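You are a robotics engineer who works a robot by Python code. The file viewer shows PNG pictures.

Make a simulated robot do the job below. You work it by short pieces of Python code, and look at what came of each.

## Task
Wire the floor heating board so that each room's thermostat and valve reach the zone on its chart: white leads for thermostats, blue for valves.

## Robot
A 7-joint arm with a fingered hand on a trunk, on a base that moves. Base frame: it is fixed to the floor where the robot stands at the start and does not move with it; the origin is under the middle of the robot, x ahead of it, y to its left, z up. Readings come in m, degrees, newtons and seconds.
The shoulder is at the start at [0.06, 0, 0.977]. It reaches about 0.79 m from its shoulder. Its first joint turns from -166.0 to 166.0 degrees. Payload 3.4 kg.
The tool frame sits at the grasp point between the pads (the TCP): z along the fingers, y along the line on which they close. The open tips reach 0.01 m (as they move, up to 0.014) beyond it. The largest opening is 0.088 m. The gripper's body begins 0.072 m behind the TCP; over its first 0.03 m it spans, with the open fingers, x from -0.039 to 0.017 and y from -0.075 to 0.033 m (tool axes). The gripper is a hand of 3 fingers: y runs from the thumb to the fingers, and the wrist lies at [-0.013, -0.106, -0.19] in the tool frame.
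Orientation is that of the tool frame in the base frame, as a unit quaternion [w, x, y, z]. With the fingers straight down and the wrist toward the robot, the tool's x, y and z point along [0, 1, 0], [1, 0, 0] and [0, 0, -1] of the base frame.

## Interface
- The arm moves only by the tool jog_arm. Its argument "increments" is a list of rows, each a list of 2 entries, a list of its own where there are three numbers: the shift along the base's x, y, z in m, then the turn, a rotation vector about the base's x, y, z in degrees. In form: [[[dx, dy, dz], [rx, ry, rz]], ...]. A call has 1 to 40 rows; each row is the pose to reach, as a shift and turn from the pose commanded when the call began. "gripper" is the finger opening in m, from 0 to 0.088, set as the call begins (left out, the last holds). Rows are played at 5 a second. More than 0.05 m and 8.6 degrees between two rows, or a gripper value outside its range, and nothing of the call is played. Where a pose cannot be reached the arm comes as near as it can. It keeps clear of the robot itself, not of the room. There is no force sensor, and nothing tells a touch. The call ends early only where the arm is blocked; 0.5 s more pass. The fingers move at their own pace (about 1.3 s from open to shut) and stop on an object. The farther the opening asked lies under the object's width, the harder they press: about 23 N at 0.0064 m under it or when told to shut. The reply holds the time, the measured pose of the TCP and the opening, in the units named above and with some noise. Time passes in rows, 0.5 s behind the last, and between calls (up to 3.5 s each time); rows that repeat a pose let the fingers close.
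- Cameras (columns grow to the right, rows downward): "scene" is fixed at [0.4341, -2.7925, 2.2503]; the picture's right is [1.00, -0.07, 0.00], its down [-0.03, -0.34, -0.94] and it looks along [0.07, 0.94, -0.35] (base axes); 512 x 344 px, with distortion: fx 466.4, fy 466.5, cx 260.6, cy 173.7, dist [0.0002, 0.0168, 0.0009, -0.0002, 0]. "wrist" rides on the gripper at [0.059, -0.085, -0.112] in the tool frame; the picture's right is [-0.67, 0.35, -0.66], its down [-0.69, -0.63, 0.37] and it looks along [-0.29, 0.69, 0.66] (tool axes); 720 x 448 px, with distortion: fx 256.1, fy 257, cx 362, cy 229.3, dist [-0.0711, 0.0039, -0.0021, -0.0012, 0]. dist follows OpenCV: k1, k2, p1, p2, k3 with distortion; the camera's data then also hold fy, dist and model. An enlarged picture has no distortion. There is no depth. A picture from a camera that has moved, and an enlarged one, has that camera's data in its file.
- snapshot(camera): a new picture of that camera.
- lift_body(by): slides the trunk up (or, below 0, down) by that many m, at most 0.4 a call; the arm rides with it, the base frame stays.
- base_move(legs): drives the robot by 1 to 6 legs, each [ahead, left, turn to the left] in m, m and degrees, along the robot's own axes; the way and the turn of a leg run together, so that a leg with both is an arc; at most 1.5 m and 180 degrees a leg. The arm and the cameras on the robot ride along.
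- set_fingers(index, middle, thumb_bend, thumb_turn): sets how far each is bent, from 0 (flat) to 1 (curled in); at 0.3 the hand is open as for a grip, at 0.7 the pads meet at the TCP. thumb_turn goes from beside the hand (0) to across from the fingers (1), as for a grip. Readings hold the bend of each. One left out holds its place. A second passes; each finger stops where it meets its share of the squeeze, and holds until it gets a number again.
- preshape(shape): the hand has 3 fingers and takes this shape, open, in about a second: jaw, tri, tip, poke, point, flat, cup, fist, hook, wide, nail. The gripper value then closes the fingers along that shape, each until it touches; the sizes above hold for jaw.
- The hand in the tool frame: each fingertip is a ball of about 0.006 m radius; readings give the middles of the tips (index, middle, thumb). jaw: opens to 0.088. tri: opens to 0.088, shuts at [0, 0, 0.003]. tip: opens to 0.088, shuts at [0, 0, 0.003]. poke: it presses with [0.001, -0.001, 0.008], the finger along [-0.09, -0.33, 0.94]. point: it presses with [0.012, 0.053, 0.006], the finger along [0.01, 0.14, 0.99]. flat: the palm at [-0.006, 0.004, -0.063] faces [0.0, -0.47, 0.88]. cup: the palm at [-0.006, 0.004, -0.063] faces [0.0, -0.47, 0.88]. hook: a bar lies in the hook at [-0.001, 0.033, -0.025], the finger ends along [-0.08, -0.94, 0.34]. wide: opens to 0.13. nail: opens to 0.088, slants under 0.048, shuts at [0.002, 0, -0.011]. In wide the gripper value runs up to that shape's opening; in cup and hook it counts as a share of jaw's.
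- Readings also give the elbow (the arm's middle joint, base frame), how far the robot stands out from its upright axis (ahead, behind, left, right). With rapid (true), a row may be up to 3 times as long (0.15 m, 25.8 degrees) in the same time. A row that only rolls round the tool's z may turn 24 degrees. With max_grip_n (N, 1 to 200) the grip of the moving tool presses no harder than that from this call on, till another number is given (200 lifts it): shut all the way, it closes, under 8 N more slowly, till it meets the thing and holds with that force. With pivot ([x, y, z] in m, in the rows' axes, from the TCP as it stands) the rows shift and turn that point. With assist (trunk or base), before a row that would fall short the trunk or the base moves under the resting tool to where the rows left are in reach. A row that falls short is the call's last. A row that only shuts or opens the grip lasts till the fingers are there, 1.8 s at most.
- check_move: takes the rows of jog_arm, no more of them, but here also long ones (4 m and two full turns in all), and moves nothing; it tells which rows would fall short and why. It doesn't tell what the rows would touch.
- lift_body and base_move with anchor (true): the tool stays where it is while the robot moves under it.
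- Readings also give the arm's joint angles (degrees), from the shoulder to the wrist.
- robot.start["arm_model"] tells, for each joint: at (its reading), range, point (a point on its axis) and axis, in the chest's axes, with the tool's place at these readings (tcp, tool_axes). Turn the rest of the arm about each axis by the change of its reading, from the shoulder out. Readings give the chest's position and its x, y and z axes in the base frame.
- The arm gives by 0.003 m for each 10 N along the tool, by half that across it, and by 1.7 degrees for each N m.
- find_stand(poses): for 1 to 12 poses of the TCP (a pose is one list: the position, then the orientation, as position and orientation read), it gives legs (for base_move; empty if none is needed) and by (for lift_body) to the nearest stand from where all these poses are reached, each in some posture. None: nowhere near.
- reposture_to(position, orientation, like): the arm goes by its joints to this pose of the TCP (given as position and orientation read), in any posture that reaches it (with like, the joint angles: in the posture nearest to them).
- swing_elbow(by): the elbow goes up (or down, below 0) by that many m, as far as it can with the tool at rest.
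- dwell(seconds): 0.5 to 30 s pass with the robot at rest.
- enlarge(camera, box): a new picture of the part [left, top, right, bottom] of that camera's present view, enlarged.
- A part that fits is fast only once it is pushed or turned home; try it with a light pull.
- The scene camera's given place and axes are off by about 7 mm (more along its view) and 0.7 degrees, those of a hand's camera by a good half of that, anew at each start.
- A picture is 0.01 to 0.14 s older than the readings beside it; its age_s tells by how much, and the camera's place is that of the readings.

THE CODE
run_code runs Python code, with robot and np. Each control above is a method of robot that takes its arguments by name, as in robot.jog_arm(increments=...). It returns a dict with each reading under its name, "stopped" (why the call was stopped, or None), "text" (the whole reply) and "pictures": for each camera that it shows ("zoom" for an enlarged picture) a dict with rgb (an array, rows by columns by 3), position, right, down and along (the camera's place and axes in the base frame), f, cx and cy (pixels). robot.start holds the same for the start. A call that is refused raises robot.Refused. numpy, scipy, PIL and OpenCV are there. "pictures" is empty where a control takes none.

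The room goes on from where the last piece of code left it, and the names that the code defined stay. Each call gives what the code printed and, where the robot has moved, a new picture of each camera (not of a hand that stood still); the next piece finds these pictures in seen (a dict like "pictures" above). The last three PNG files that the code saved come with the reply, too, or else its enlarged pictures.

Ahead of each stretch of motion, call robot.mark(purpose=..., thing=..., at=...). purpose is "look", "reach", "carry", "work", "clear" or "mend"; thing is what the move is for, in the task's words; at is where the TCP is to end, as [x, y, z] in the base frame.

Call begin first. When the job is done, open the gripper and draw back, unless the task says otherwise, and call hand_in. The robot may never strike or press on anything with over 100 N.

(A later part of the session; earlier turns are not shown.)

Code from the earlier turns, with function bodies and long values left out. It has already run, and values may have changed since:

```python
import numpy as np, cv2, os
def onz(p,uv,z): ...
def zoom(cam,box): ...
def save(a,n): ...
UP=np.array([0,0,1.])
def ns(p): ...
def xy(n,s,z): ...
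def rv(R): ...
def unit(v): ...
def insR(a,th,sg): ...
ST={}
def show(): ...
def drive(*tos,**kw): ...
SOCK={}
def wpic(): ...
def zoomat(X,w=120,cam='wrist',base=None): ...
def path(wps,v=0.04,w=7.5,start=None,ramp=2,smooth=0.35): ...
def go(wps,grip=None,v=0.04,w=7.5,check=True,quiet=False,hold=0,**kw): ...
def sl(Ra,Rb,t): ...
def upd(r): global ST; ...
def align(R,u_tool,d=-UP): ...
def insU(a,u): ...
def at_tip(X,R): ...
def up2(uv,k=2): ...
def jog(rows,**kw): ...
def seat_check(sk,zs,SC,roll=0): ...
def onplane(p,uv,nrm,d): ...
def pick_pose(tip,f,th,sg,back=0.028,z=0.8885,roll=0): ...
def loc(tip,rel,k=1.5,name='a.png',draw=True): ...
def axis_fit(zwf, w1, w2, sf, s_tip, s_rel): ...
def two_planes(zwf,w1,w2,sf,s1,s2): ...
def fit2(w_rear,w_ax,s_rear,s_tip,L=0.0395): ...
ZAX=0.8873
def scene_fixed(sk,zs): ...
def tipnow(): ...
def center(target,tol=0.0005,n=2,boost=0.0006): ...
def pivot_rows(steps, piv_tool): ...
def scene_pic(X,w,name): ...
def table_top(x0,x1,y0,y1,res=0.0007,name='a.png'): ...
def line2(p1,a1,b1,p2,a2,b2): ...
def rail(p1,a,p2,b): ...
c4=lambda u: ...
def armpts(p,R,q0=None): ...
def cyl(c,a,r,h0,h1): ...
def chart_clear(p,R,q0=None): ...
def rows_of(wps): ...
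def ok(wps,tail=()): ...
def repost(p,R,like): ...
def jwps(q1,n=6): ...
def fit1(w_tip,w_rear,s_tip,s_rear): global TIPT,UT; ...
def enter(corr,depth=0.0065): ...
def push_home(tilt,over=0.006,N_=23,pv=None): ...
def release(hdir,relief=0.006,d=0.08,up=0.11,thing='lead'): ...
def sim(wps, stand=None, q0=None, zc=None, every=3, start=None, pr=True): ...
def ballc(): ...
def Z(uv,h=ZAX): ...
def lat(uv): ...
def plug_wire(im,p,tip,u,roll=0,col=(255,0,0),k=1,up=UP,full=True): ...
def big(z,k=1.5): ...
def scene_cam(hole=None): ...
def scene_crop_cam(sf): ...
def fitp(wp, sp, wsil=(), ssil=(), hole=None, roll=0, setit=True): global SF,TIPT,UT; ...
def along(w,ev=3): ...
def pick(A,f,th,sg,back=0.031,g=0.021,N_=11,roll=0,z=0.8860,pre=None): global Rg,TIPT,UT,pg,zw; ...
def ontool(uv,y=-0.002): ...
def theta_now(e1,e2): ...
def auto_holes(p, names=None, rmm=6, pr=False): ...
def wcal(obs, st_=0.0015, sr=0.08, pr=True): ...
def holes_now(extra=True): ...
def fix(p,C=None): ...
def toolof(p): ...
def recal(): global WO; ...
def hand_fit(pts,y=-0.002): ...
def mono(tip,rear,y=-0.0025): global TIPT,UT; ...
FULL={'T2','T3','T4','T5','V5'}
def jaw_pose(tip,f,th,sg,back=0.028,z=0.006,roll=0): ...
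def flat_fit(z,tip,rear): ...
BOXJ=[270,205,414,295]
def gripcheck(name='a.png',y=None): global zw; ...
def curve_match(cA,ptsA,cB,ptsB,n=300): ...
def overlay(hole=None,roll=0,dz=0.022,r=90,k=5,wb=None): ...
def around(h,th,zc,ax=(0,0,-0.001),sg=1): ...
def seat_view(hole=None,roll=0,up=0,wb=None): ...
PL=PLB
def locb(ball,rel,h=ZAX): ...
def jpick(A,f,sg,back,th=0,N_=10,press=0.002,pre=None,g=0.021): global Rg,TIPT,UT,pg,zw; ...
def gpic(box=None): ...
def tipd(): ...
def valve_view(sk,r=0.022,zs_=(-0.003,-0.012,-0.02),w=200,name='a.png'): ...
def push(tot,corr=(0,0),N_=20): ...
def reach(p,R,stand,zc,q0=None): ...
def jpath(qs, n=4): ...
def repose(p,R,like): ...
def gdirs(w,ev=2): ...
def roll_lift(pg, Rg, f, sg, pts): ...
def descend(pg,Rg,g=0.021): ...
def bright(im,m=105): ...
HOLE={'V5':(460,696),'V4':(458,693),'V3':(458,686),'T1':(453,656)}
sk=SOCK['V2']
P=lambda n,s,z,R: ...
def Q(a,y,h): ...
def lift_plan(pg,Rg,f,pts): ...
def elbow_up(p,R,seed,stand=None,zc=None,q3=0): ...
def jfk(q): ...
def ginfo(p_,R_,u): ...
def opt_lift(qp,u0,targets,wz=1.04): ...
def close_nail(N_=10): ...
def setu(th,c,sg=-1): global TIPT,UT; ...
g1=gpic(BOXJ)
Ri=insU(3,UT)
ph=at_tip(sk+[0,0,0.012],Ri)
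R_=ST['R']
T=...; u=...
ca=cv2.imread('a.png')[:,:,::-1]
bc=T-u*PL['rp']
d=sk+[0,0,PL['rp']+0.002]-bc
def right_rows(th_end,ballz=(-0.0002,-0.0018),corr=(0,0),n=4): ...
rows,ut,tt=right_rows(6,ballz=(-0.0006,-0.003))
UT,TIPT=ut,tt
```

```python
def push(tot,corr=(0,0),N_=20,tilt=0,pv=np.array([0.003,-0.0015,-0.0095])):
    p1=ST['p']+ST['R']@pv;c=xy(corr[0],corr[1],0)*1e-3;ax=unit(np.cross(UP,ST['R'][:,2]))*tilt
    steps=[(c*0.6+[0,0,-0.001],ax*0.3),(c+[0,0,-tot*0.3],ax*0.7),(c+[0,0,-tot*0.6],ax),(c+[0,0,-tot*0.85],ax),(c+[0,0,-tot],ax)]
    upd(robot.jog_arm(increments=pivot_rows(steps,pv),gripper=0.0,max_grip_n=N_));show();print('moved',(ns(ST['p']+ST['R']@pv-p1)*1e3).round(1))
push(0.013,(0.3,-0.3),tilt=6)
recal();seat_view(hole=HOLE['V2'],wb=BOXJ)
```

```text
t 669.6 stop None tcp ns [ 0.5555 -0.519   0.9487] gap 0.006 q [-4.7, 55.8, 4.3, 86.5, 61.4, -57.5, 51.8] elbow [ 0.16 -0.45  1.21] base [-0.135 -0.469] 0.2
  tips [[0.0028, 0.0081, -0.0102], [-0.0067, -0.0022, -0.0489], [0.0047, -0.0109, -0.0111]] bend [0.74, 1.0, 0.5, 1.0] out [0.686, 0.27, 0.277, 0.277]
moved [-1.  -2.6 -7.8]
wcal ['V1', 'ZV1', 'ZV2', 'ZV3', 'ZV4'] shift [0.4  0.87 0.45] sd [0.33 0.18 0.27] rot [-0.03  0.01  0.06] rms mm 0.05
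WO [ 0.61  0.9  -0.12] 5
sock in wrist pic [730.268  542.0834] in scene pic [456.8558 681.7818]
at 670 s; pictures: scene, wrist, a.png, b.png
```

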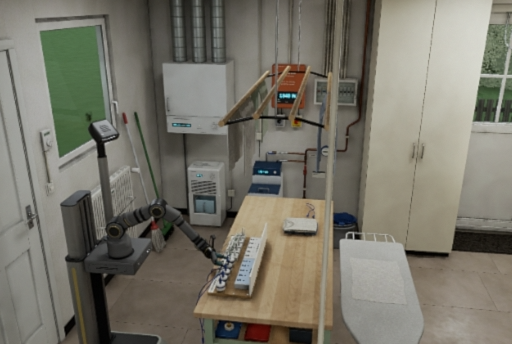

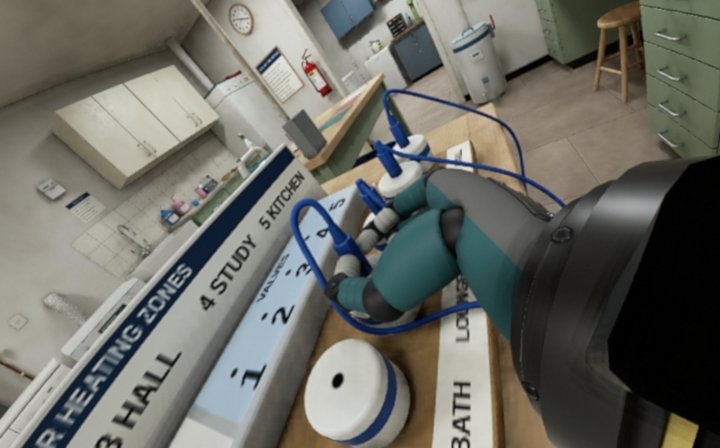

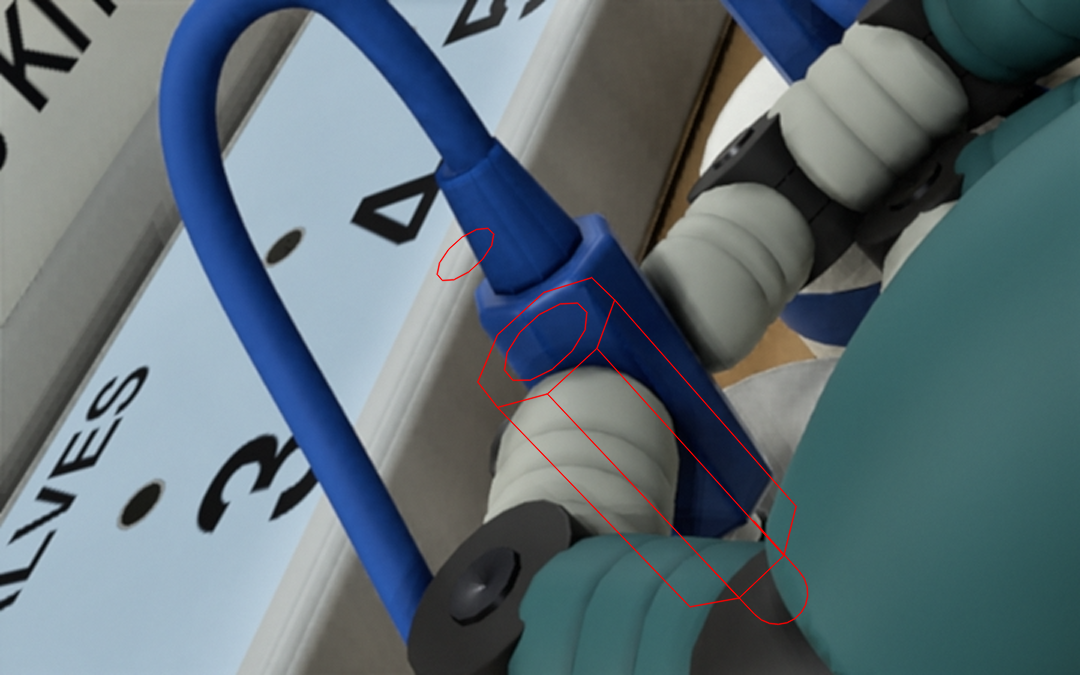

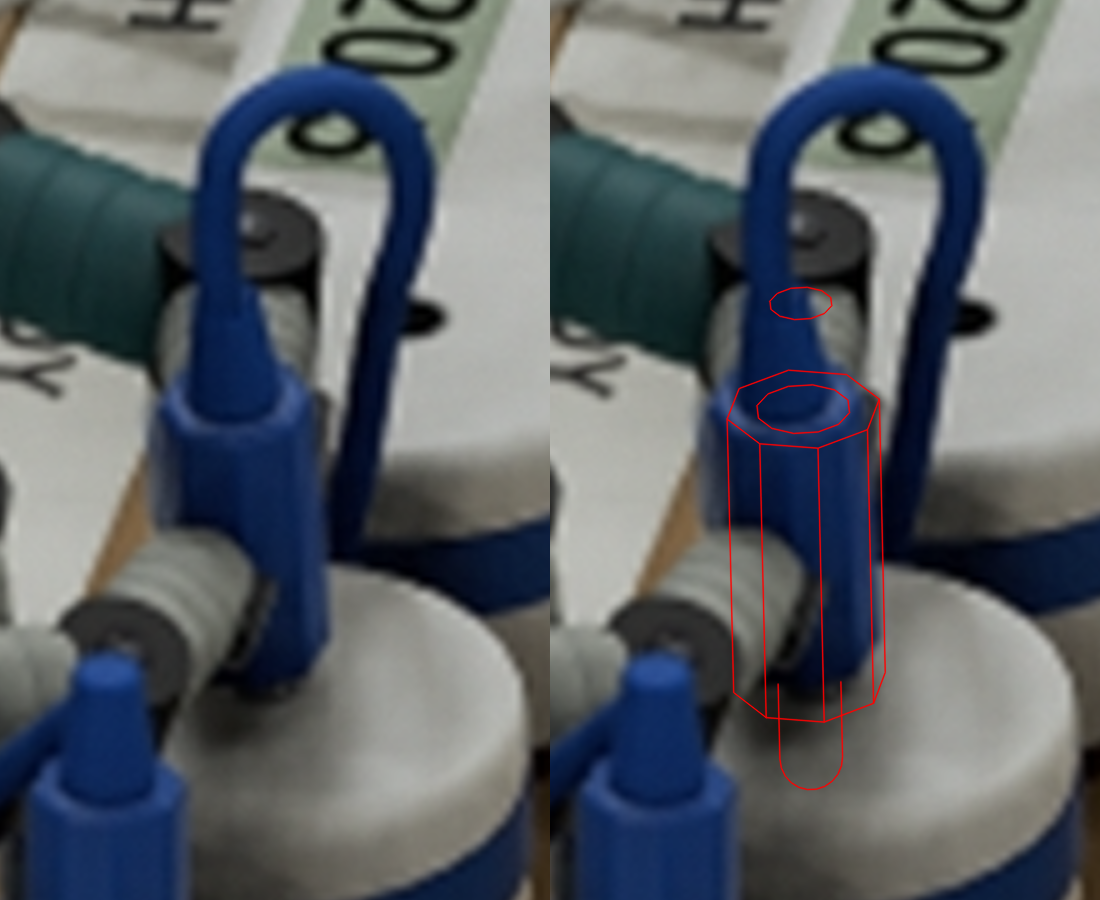

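```python
T,u=fitp(dict(rel=(467,158),rear=(535,262)),dict(rear=(431,405),rel=(419,303)),wsil=[[(640,272),(765,465),(482,330),(520,380)]],ssil=[[(515,430),(528,620),(362,440),(368,510)]],hole=HOLE['V2'])
print('axis at top',ns(T-u*((T-sk)[2]/u[2])-sk)*1e3)
```

```text
res [ 0.   0.5 -0.2  0.8  0.8 -2.   1.2 -0.7  2.3 -0.1 -0.1  1.3 -1.1  0.2  1.5 -0.9 -0.4 -0.1  0.3]
u ns [ 0.0193  0.1653 -0.9861] u tool [-0.9753 -0.0674  0.2103] th 12.2 tip tool [-18.2  -3.8  -3.8] tip-sock [-0.   1.6 -5.3] sd [0.3  0.44 0.21]
axis at top [-0.1322  0.7486  0.    ]
at 670 s; pictures: a.png, b.png
```

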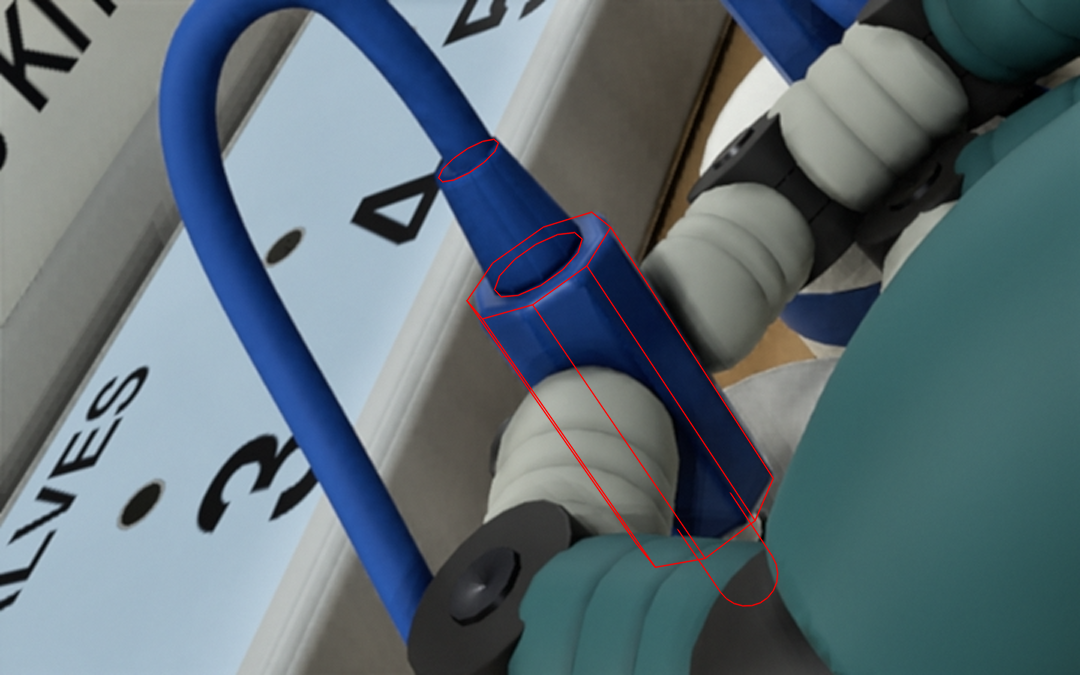

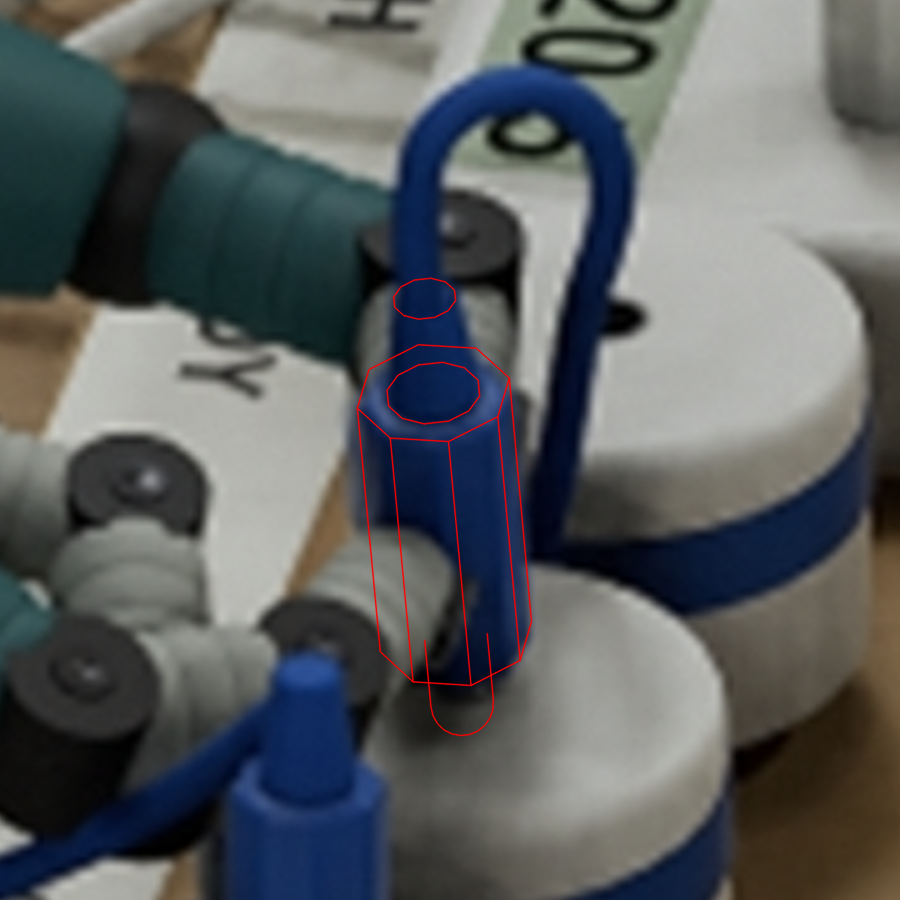

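```python
upd(robot.jog_arm(increments=[[(xy(0.3,2.2,1.5)*1e-3).tolist(),[0,0,0]],[(xy(0.4,3.2,3.0)*1e-3).tolist(),[0,0,0]]]));show()
recal();print('pinch',ns(ST['p']+ST['R']@np.array([0.003,-0.0015,-0.0095])-sk)*1e3)
Ri=insR(3,22,-1);pn=np.array([0.0025,-0.001,-0.0113]);pr_=sk+[0,0,0.0245]-Ri@pn
rows=[[[0,0,0.001],[0,0,0]]]+path([(pr_,Ri)],v=0.005,w=4)
upd(robot.jog_arm(increments=rows,gripper=0.018));show()
recal();seat_view(hole=HOLE['V2'],up=0.0043,wb=BOXJ);print('pinch',ns(ST['p']+ST['R']@pn-sk)*1e3)
```

```text
t 670.5 stop None tcp ns [ 0.5569 -0.5164  0.9494] gap 0.0056 q [-4.8, 55.7, 4.4, 86.4, 61.9, -57.5, 51.3] elbow [ 0.17 -0.45  1.21] base [-0.135 -0.469] 0.2
  tips [[0.0022, 0.0088, -0.0099], [-0.0067, -0.0022, -0.0489], [0.0042, -0.0112, -0.0114]] bend [0.74, 1.0, 0.5, 1.0] out [0.687, 0.27, 0.277, 0.277]
wcal ['V1', 'ZV1', 'ZV2', 'ZV3', 'ZV4'] shift [-0.49 -0.35  0.31] sd [0.33 0.18 0.27] rot [ 0.03  0.   -0.01] rms mm 0.04
WO [0.13 0.56 0.19] 5
pinch [-0.9087 -1.0406 16.8902]
t 672.4 stop None tcp ns [ 0.5574 -0.5112  0.954 ] gap 0.0188 q [-4.5, 52.5, 5.2, 85.9, 69.2, -53.1, 33.6] elbow [ 0.16 -0.45  1.22] base [-0.135 -0.469] 0.2
  tips [[0.0029, 0.015, -0.0099], [-0.0073, -0.0036, -0.0398], [0.0027, -0.015, -0.0115]] bend [0.71, 0.93, 0.5, 1.0] out [0.69, 0.27, 0.277, 0.277]
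wcal ['V1', 'ZV1', 'ZV2', 'ZV3'] shift [ 0.44 -0.87 -1.84] sd [0.35 0.2  0.34] rot [ 0.02  0.02 -0.02] rms mm 0.03
WO [ 0.56 -0.32 -1.65] 4
sock in wrist pic [763.0184 531.628 ] in scene pic [456.8558 681.7818]
pinch [-0.4397  3.1494 21.0108]
at 672 s; pictures: scene, wrist, a.png, b.png
```

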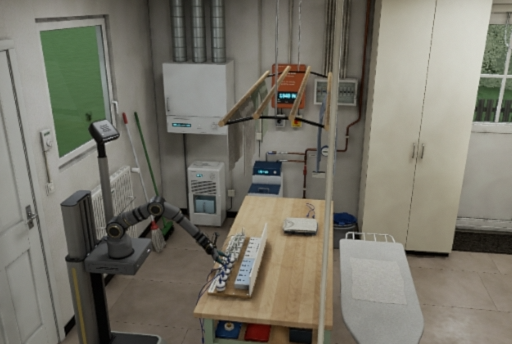

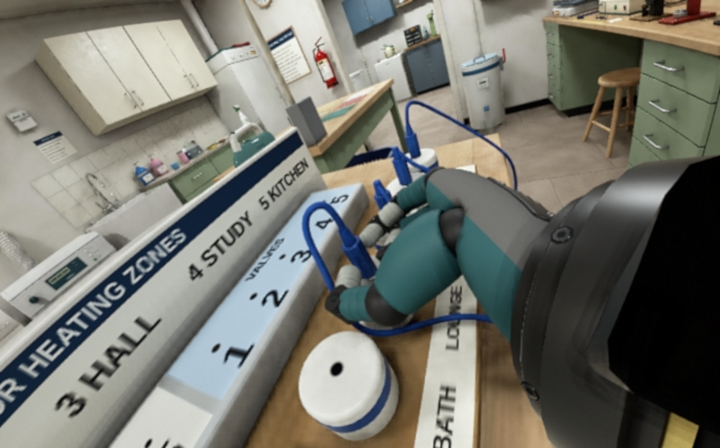

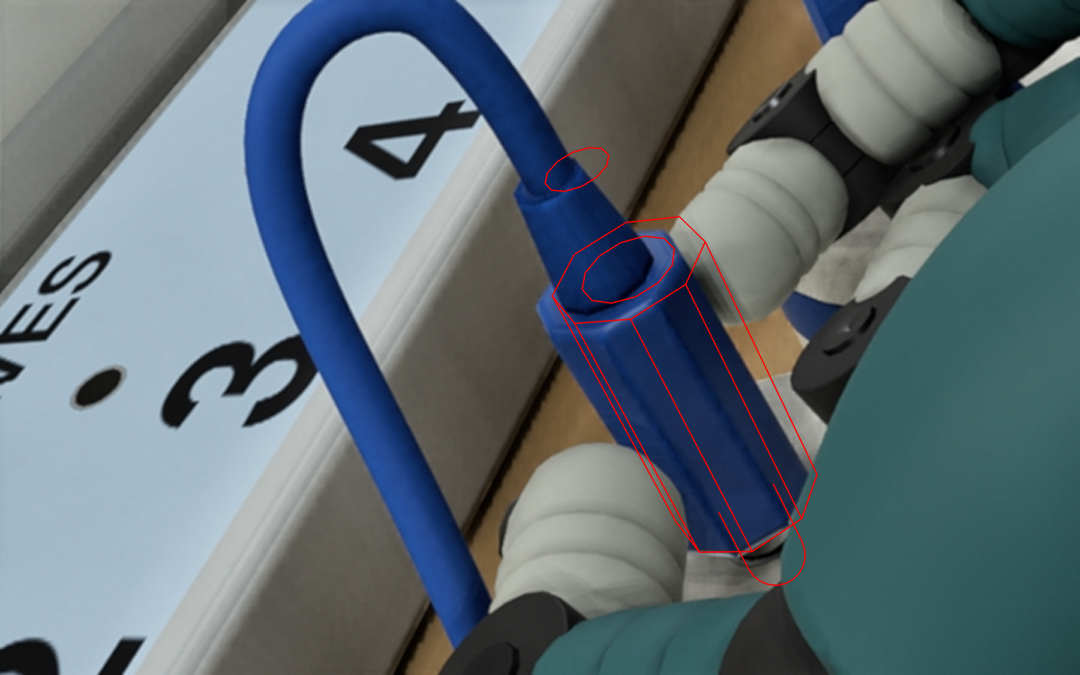

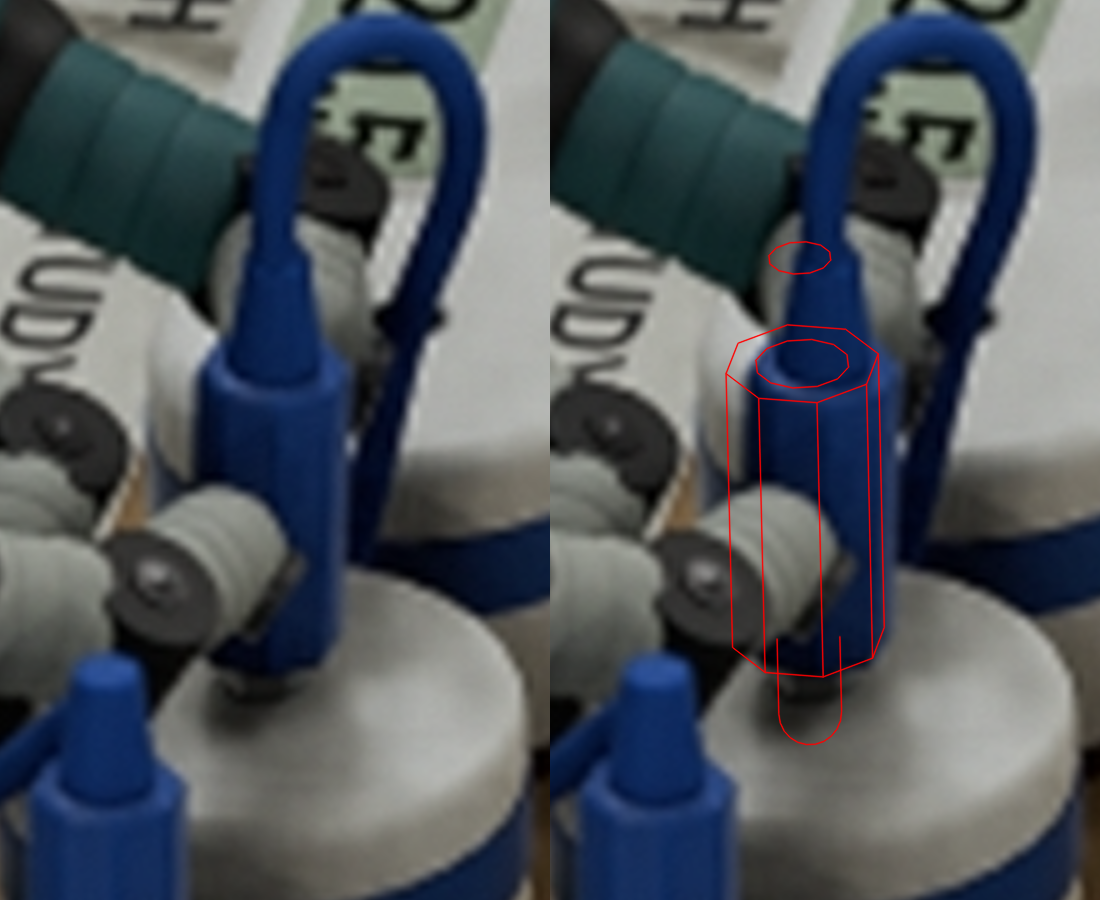

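```python
d=xy(1.8,-3.1,3)*1e-3
upd(robot.jog_arm(increments=[[(d*0.6).tolist(),[0,0,0]],[d.tolist(),[0,0,0]]]));recal();e=ns(ST['p']+ST['R']@pn-sk)*1e3;print('pinch',e)
d=xy(1.3-e[0],0-e[1],0)*1e-3;print(ns(d)*1e3)
assert np.linalg.norm(d)<0.003
upd(robot.jog_arm(increments=[[d.tolist(),[0,0,0]]]*2,gripper=0.0,max_grip_n=20));recal();e=ns(ST['p']+ST['R']@pn-sk)*1e3;print('pinch',e,tipd())
push(0.0105,(-e[0],-e[1]+0.5),pv=pn)
recal();seat_view(hole=HOLE['V2'],wb=BOXJ);print('pinch',ns(ST['p']+ST['R']@pn-sk)*1e3)
```

```text
wcal ['V1', 'ZV1', 'ZV2', 'ZV3', 'ZV5'] shift [-0.51  0.04  1.15] sd [0.26 0.17 0.27] rot [-0.03  0.   -0.02] rms mm 0.03
WO [ 0.05 -0.28 -0.5 ] 5
pinch [ 1.4303  0.3725 25.0137]
[-0.1303 -0.3725  0.    ]
wcal ['V1', 'ZV1', 'ZV2', 'ZV3', 'ZV4', 'ZV5'] shift [ 0.07 -0.03  0.09] sd [0.25 0.17 0.26] rot [-0.03  0.01 -0.02] rms mm 0.03
WO [ 0.13 -0.31 -0.41] 6
pinch [ 1.2484 -0.044  24.8223] 17.5
t 676.6 stop None tcp ns [ 0.5576 -0.5167  0.9536] gap 0.0073 q [-4.3, 52.7, 5.0, 85.9, 68.5, -53.1, 34.2] elbow [ 0.16 -0.45  1.23] base [-0.135 -0.469] 0.2
  tips [[0.0029, 0.008, -0.0115], [-0.0073, -0.0012, -0.0497], [0.0045, -0.0112, -0.013]] bend [0.75, 1.0, 0.5, 1.0] out [0.688, 0.27, 0.277, 0.277]
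moved [-2.  -1.5 -2.5]
wcal ['V1', 'ZV1', 'ZV2', 'ZV3', 'ZV4'] shift [ 0.09  1.1  -0.63] sd [0.29 0.18 0.29] rot [ 0.02  0.01 -0.  ] rms mm 0.03
WO [ 0.22  0.79 -1.04] 5
sock in wrist pic [753.6056 569.5975] in scene pic [456.8558 681.7818]
pinch [-0.6731 -0.4269 21.6513]
at 677 s; pictures: scene, wrist, a.png, b.png
```

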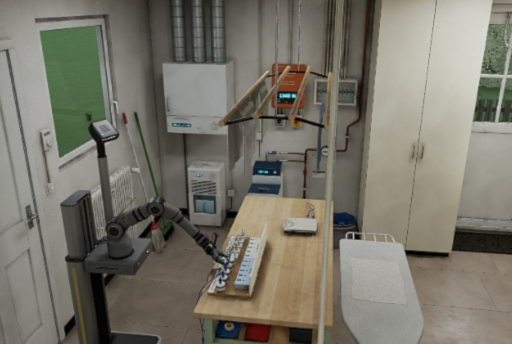

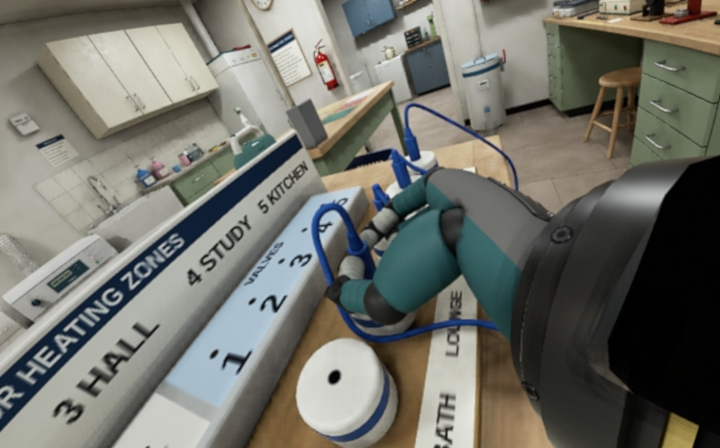

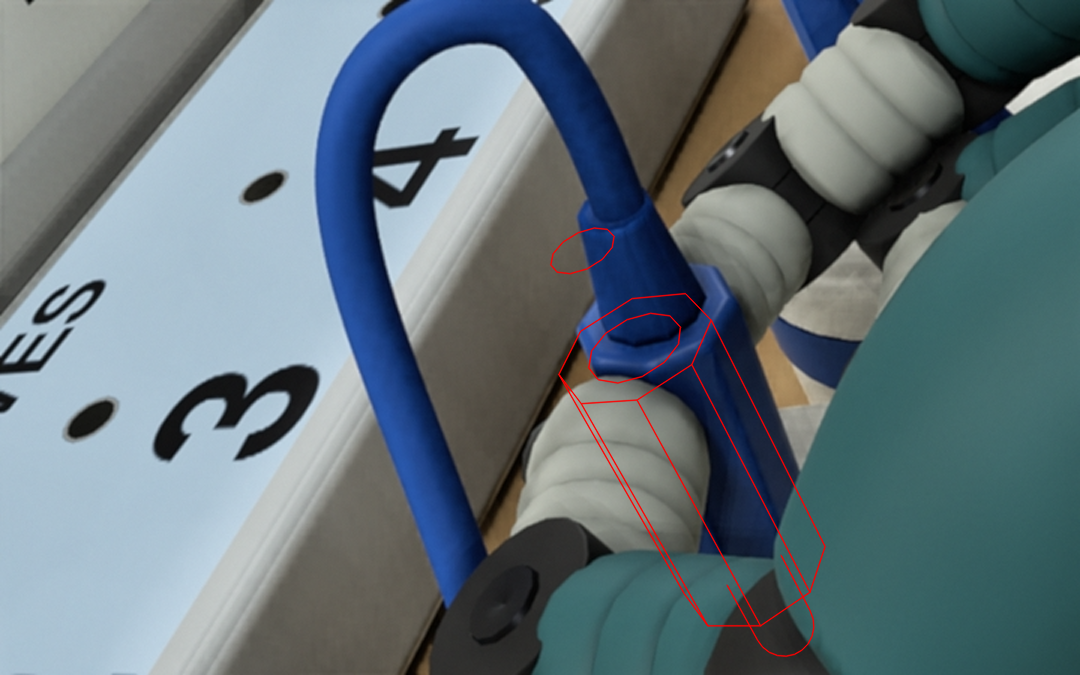

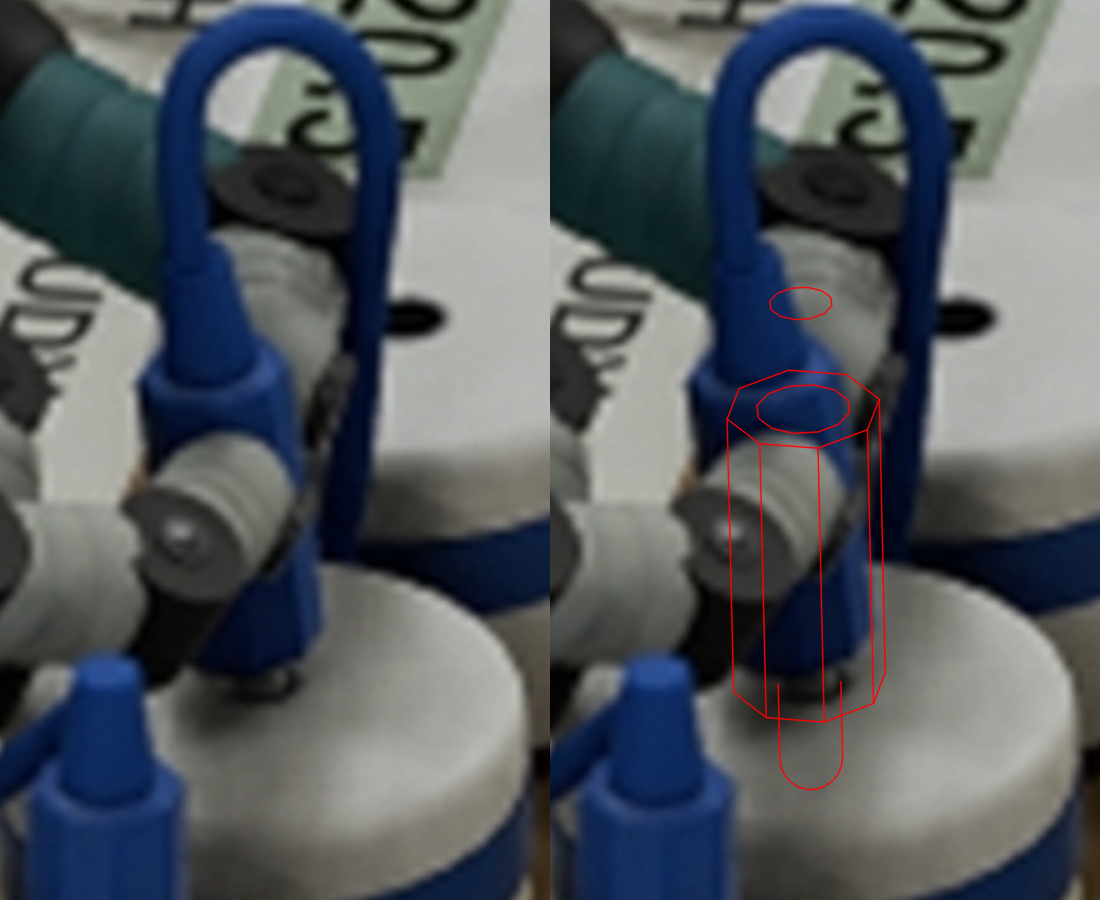

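```python
T,u=fitp(dict(rel=(613,205),rear=(657,313)),dict(rear=(412,368),rel=(396,258)),wsil=[[(735,305),(797,465),(582,337),(598,375)]],ssil=[[(492,400),(522,620),(342,400),(350,450)]],hole=HOLE['V2'])
hp=(ST['p']+ST['R']@pn-sk)[2];off=ns(T+u*((sk[2]+hp-T[2])/u[2])-sk)*1e3;print('plug axis at pinch height',off)
d=xy(-off[0],-off[1],0)*1e-3*1.15;assert np.linalg.norm(d)<0.005
upd(robot.jog_arm(increments=[[(d*0.5).tolist(),[0,0,0]],[d.tolist(),[0,0,0]],[(d+[0,0,-0.001]).tolist(),[0,0,0]]]));show()
recal();seat_view(hole=HOLE['V2'],wb=BOXJ);print('pinch',ns(ST['p']+ST['R']@pn-sk)*1e3)
```

```text
res [-0.   1.  -0.7 -1.5 -0.5  0.2  0.1  0.5  0.4 -1.   0.8 -0.4  0.6 -0.9  0.4  0.2 -0.  -0.6 -0.2]
u ns [ 0.1135 -0.0366 -0.9929] u tool [-0.8771  0.0368  0.4788] th 28.6 tip tool [-22.5   0.2   0.4] tip-sock [ 0.8 -1.5 -6. ] sd [0.38 0.75 0.26]
plug axis at pinch height [-2.3777 -0.5223 21.6513]
t 677.5 stop None tcp ns [ 0.5595 -0.5155  0.9483] gap 0.0073 q [-4.3, 53.7, 4.9, 84.7, 68.6, -53.0, 33.9] elbow [ 0.16 -0.45  1.22] base [-0.135 -0.469] 0.2
  tips [[0.0028, 0.0077, -0.011], [-0.0073, -0.0012, -0.0497], [0.0031, -0.0117, -0.0133]] bend [0.75, 1.0, 0.5, 1.0] out [0.691, 0.27, 0.277, 0.277]
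wcal ['V1', 'ZV1', 'ZV2', 'ZV3', 'ZV4', 'ZV5'] shift [0.98 0.18 0.46] sd [0.25 0.17 0.25] rot [-0.01  0.01  0.03] rms mm 0.04
WO [ 1.2   0.97 -0.58] 6
sock in wrist pic [767.3672 532.3355] in scene pic [456.8558 681.7818]
pinch [ 2.1977 -0.0698 17.4695]
at 678 s; pictures: scene, wrist, a.png, b.png
```

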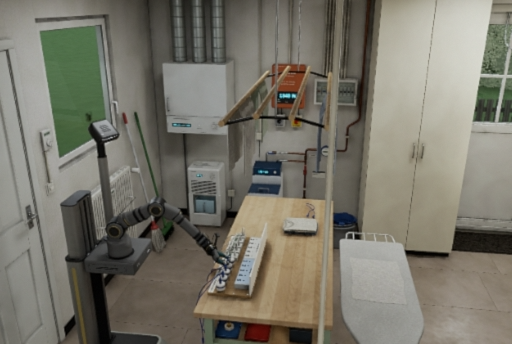

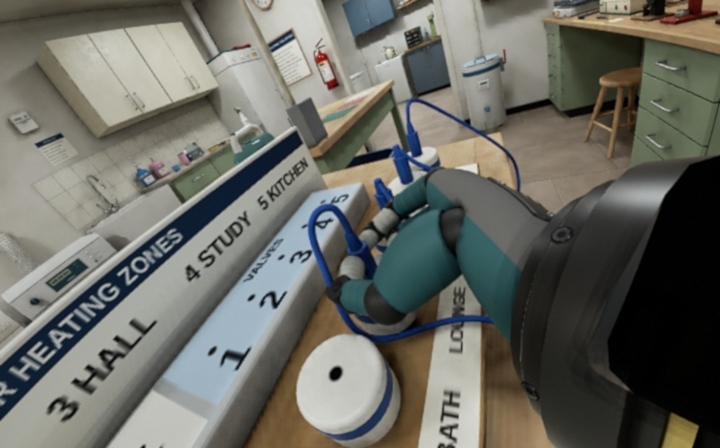

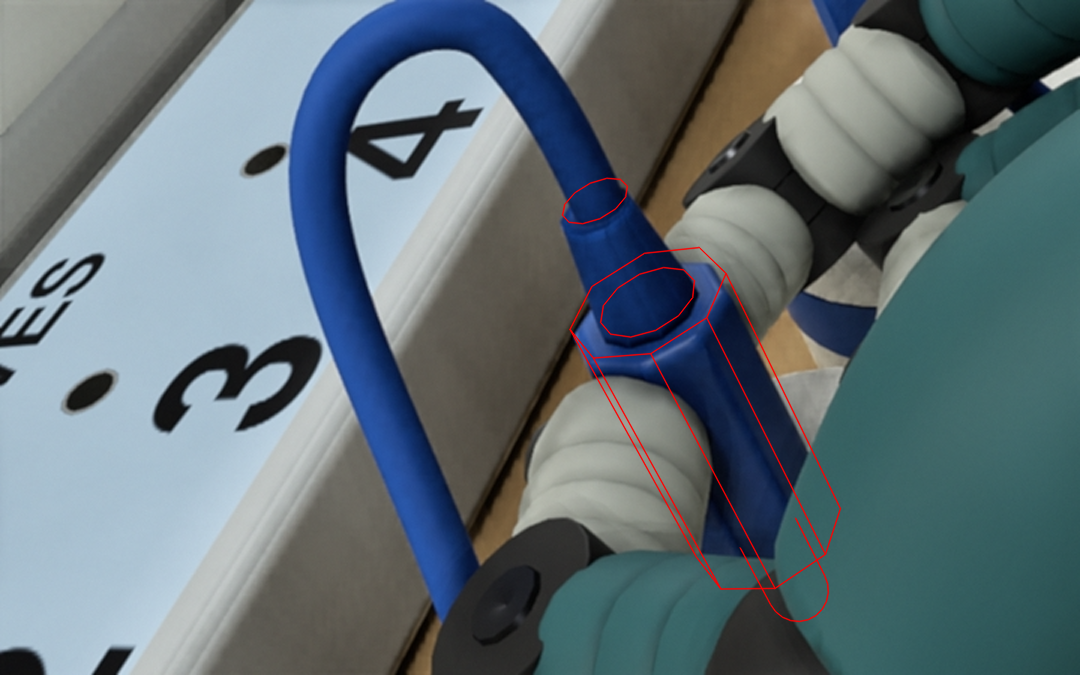

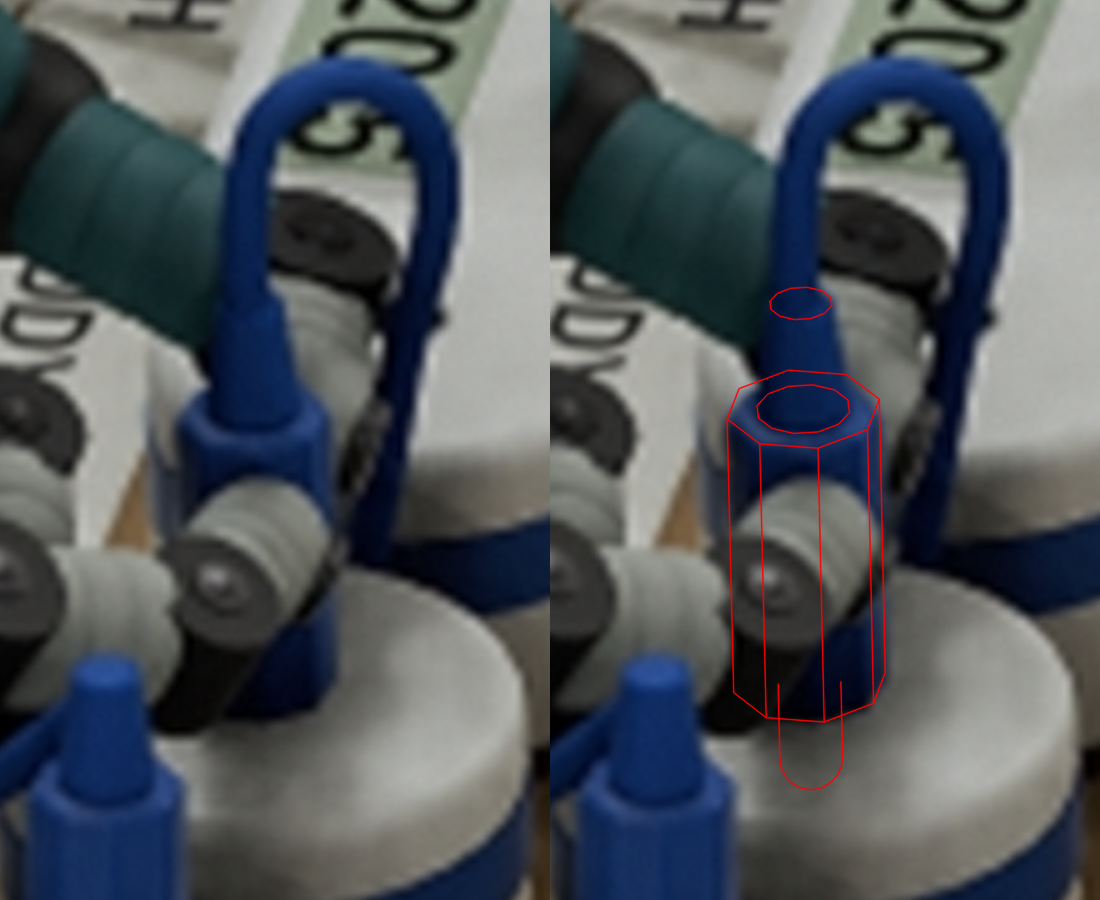

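```python
release(3,relief=0.005,d=0.07,up=0.12,thing='blue lead at valve 2')
FULL.add('V2');seat_view(hole=HOLE['V2'],wb=BOXJ)
s=scene_pic(xy(0.93,0.33,0.885),60,'a.png')
zs=zoom('scene',[180,225,290,299]);save(cv2.resize(zs['rgb'],None,fx=2,fy=2,interpolation=cv2.INTER_CUBIC),'c.png')
```

```text
t 680.5 stop None tcp ns [ 0.4908 -0.5115  1.0645] gap 0.0228 q [-4.0, 25.1, 6.8, 107.9, 75.8, -52.5, 27.0] elbow [ 0.07 -0.45  1.31] base [-0.135 -0.469] 0.2
  tips [[0.0027, 0.0167, -0.0107], [-0.0066, -0.0029, -0.0398], [0.0013, -0.0175, -0.0114]] bend [0.71, 0.93, 0.5, 1.0] out [0.621, 0.27, 0.277, 0.277]
  err mm [ 0.2  0.1 -4.2] deg [0.04 0.27 0.02] rows 7
sock in wrist pic [ 606.0464 1106.6117] in scene pic [456.8558 681.7818]
at 680 s; pictures: scene, wrist, b.png, a.png, c.png
```

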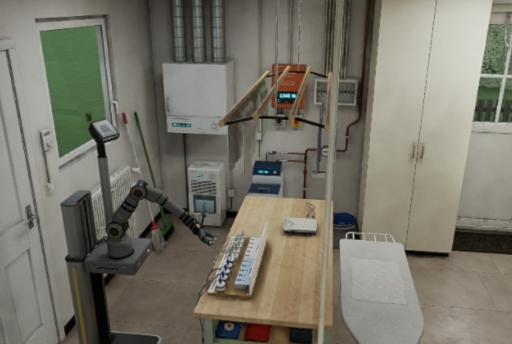

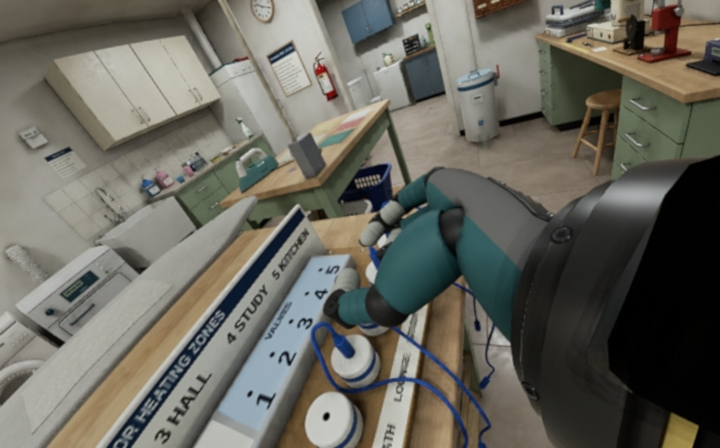

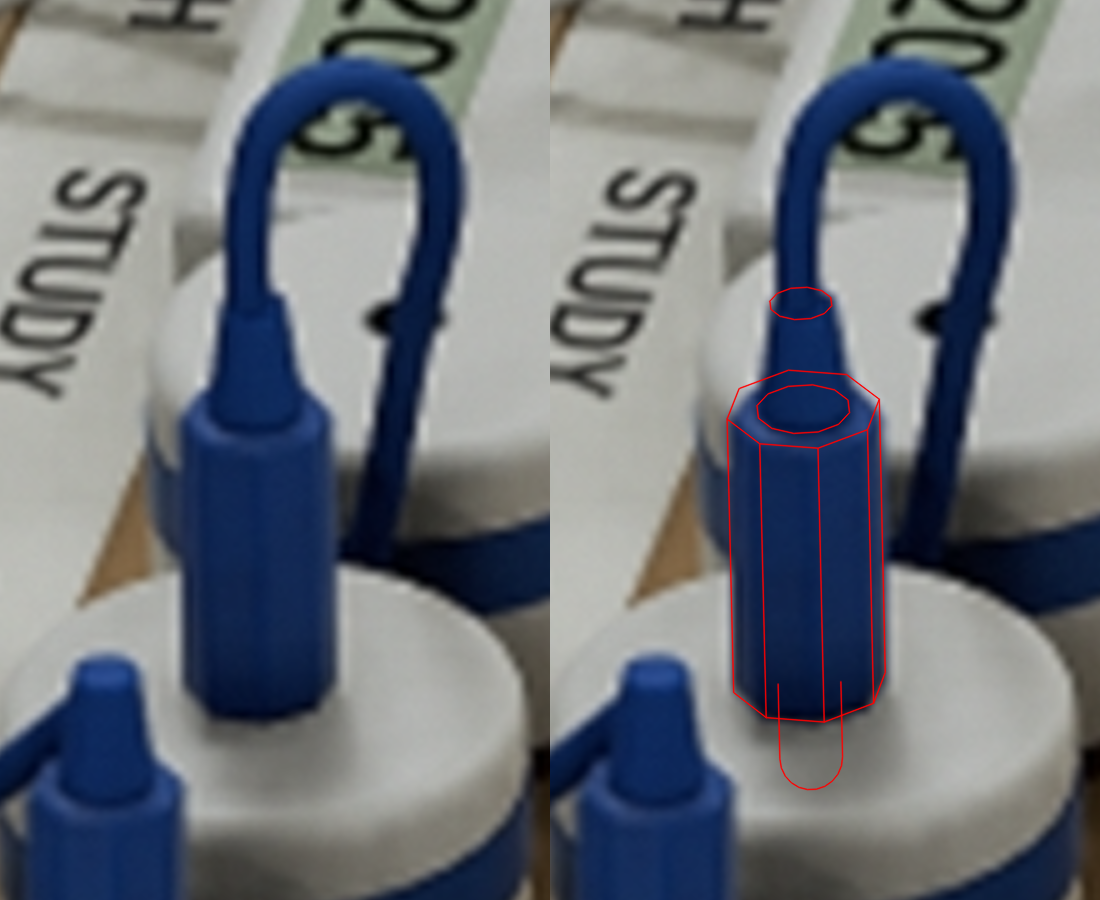

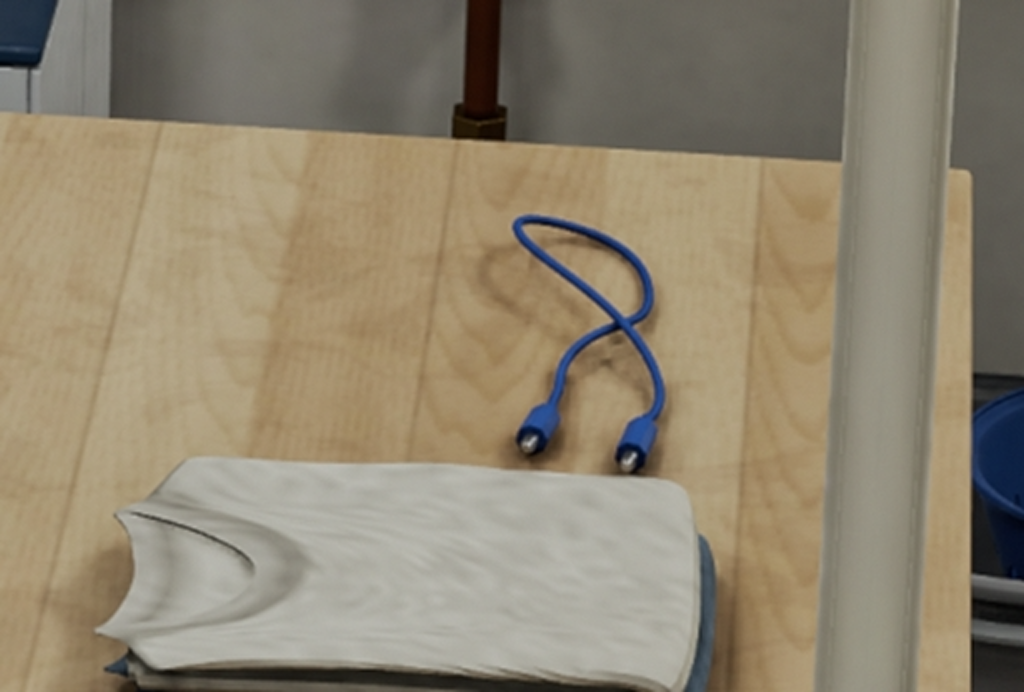

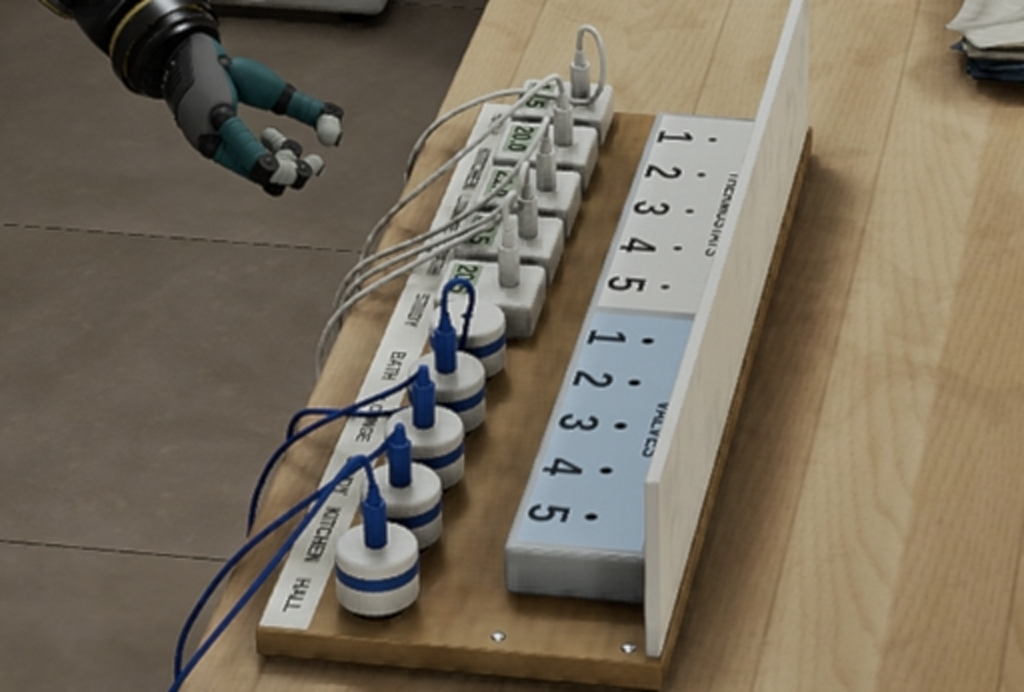

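```python
WO=np.zeros(3);ST['p'],ST['R']=toolof(wpic());sk=SOCK['V1']
sf=scene_fixed(SOCK['V5'],s)
A=onz(sf,up2((526,447)),ZAX);B=onz(sf,up2((554,402)),ZAX);f=unit(A-B);print(ns(A),np.linalg.norm(A-B),ns(f))
A2=onz(sf,up2((626,464)),ZAX);B2=onz(sf,up2((655,415)),ZAX);f2=unit(A2-B2);print(ns(A2),np.linalg.norm(A2-B2),ns(f2))
s0=fix(robot.snapshot(camera='scene')['pictures']['scene'])
for px in [(190,224),(222,226),(170,238)]: print(px,ns(onz(s0,px,0)).round(2))
pg,Rg=pick_pose(A,f,28,-1,0.028,0.8853)
for st in [(0.23,0.36,0),(0.23,0.28,0)]:
    print(elbow_up(pg,Rg,[-5,65,0,50,-30,25,10],st,1.098).round(),elbow_up(pg,Rg,[-15,65,0,50,120,-35,-120],st,1.098).round())
```

```text
[0.9364 0.2376 0.8873] 0.044338995554051436 [-0.2097 -0.9778  0.    ]
[0.9761 0.2279 0.8873] 0.04788989754690076 [-0.2096 -0.9778  0.    ]
(190, 224) [-0.35  1.74  0.  ]
(222, 226) [0.   1.75 0.  ]
(170, 238) [-0.46  1.41  0.  ]
[  0.  76.  -0.  35. -46.  43.  30.] [   0.   76.    0.   35.  134.  -43. -150.]
[ -8.  79.   0.  29. -46.  51.  34.] [  -8.   79.   -0.   29.  134.  -51. -146.]
at 680 s; pictures: none, as the robot has not moved
```

```python
robot.mark(purpose='reach',thing='blue lead plug for valve 1 (BATH)',at=pg.tolist())
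drive((0.17,0.27,0),(0.235,0.36,0))
qh=elbow_up(pg+[0,0,0.05],Rg,[0,70,0,38,-46,43,30]);print(qh.round())
for p_,R_ in jpath([qh],6): print(ns(p_).round(2),'cam',ns(p_+R_@[0.058,-0.101,-0.124]).round(2))
```

```text
t 685.9 stop None tcp ns [0.849  0.333  1.0658] gap 0.0228 q [-4.1, 25.1, 6.8, 107.9, 75.7, -52.5, 27.0] elbow [0.43 0.39 1.31] base [0.228 0.372] 0.7
  tips [[0.0027, 0.0167, -0.0107], [-0.0066, -0.0029, -0.0398], [0.0013, -0.0175, -0.0114]] bend [0.71, 0.93, 0.5, 1.0] out [0.621, 0.279, 0.277, 0.272]
[  2.  70.   0.  36. -42.  46.  23.]
[0.92 0.39 1.07] cam [0.8  0.46 1.17]
[0.96 0.44 1.05] cam [0.83 0.48 1.15]
[0.98 0.45 1.01] cam [0.84 0.49 1.12]
[0.97 0.42 0.97] cam [0.86 0.47 1.08]
[0.96 0.35 0.93] cam [0.86 0.44 1.04]
[0.94 0.26 0.93] cam [0.86 0.39 1.01]
at 686 s; pictures: scene, wrist
```

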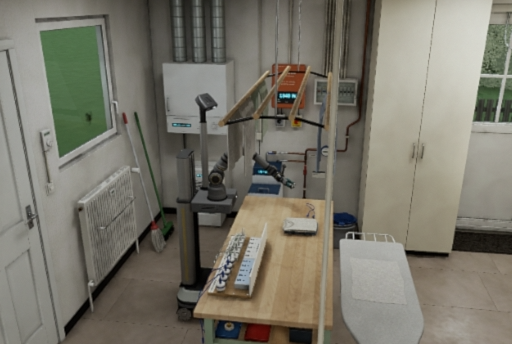

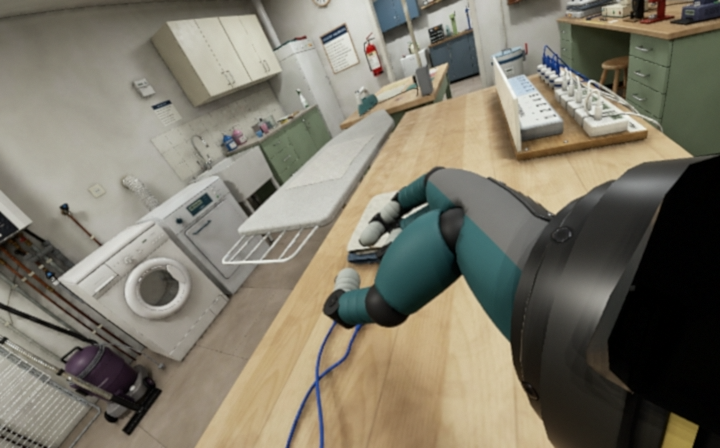

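```python
qh=elbow_up(pg+[0,0,0.06],Rg,qh);repose(pg+[0,0,0.06],Rg,qh)
zw=zoomat(A-f*0.02+Rg[:,1]*0.015,144);im=bright(big(zw));save(im,'b.png');save(plug_wire(plug_wire(im.copy(),fix(zw),A,f,0,k=1.5),fix(zw),A2,f2,0,k=1.5,col=(0,255,0)),'a.png')
```

```text
t 688.5 stop None tcp ns [0.9424 0.2586 0.9348] gap 0.0228 q [1.1, 68.9, -4.3, 35.5, -35.9, 46.2, 20.5] elbow [0.54 0.37 1.15] base [0.228 0.371] 0.7
  tips [[0.0027, 0.0167, -0.0107], [-0.0066, -0.0029, -0.0398], [0.002, -0.0184, -0.0113]] bend [0.71, 0.93, 0.5, 1.0] out [0.765, 0.279, 0.277, 0.272]
at 689 s; pictures: scene, wrist, b.png, a.png
```

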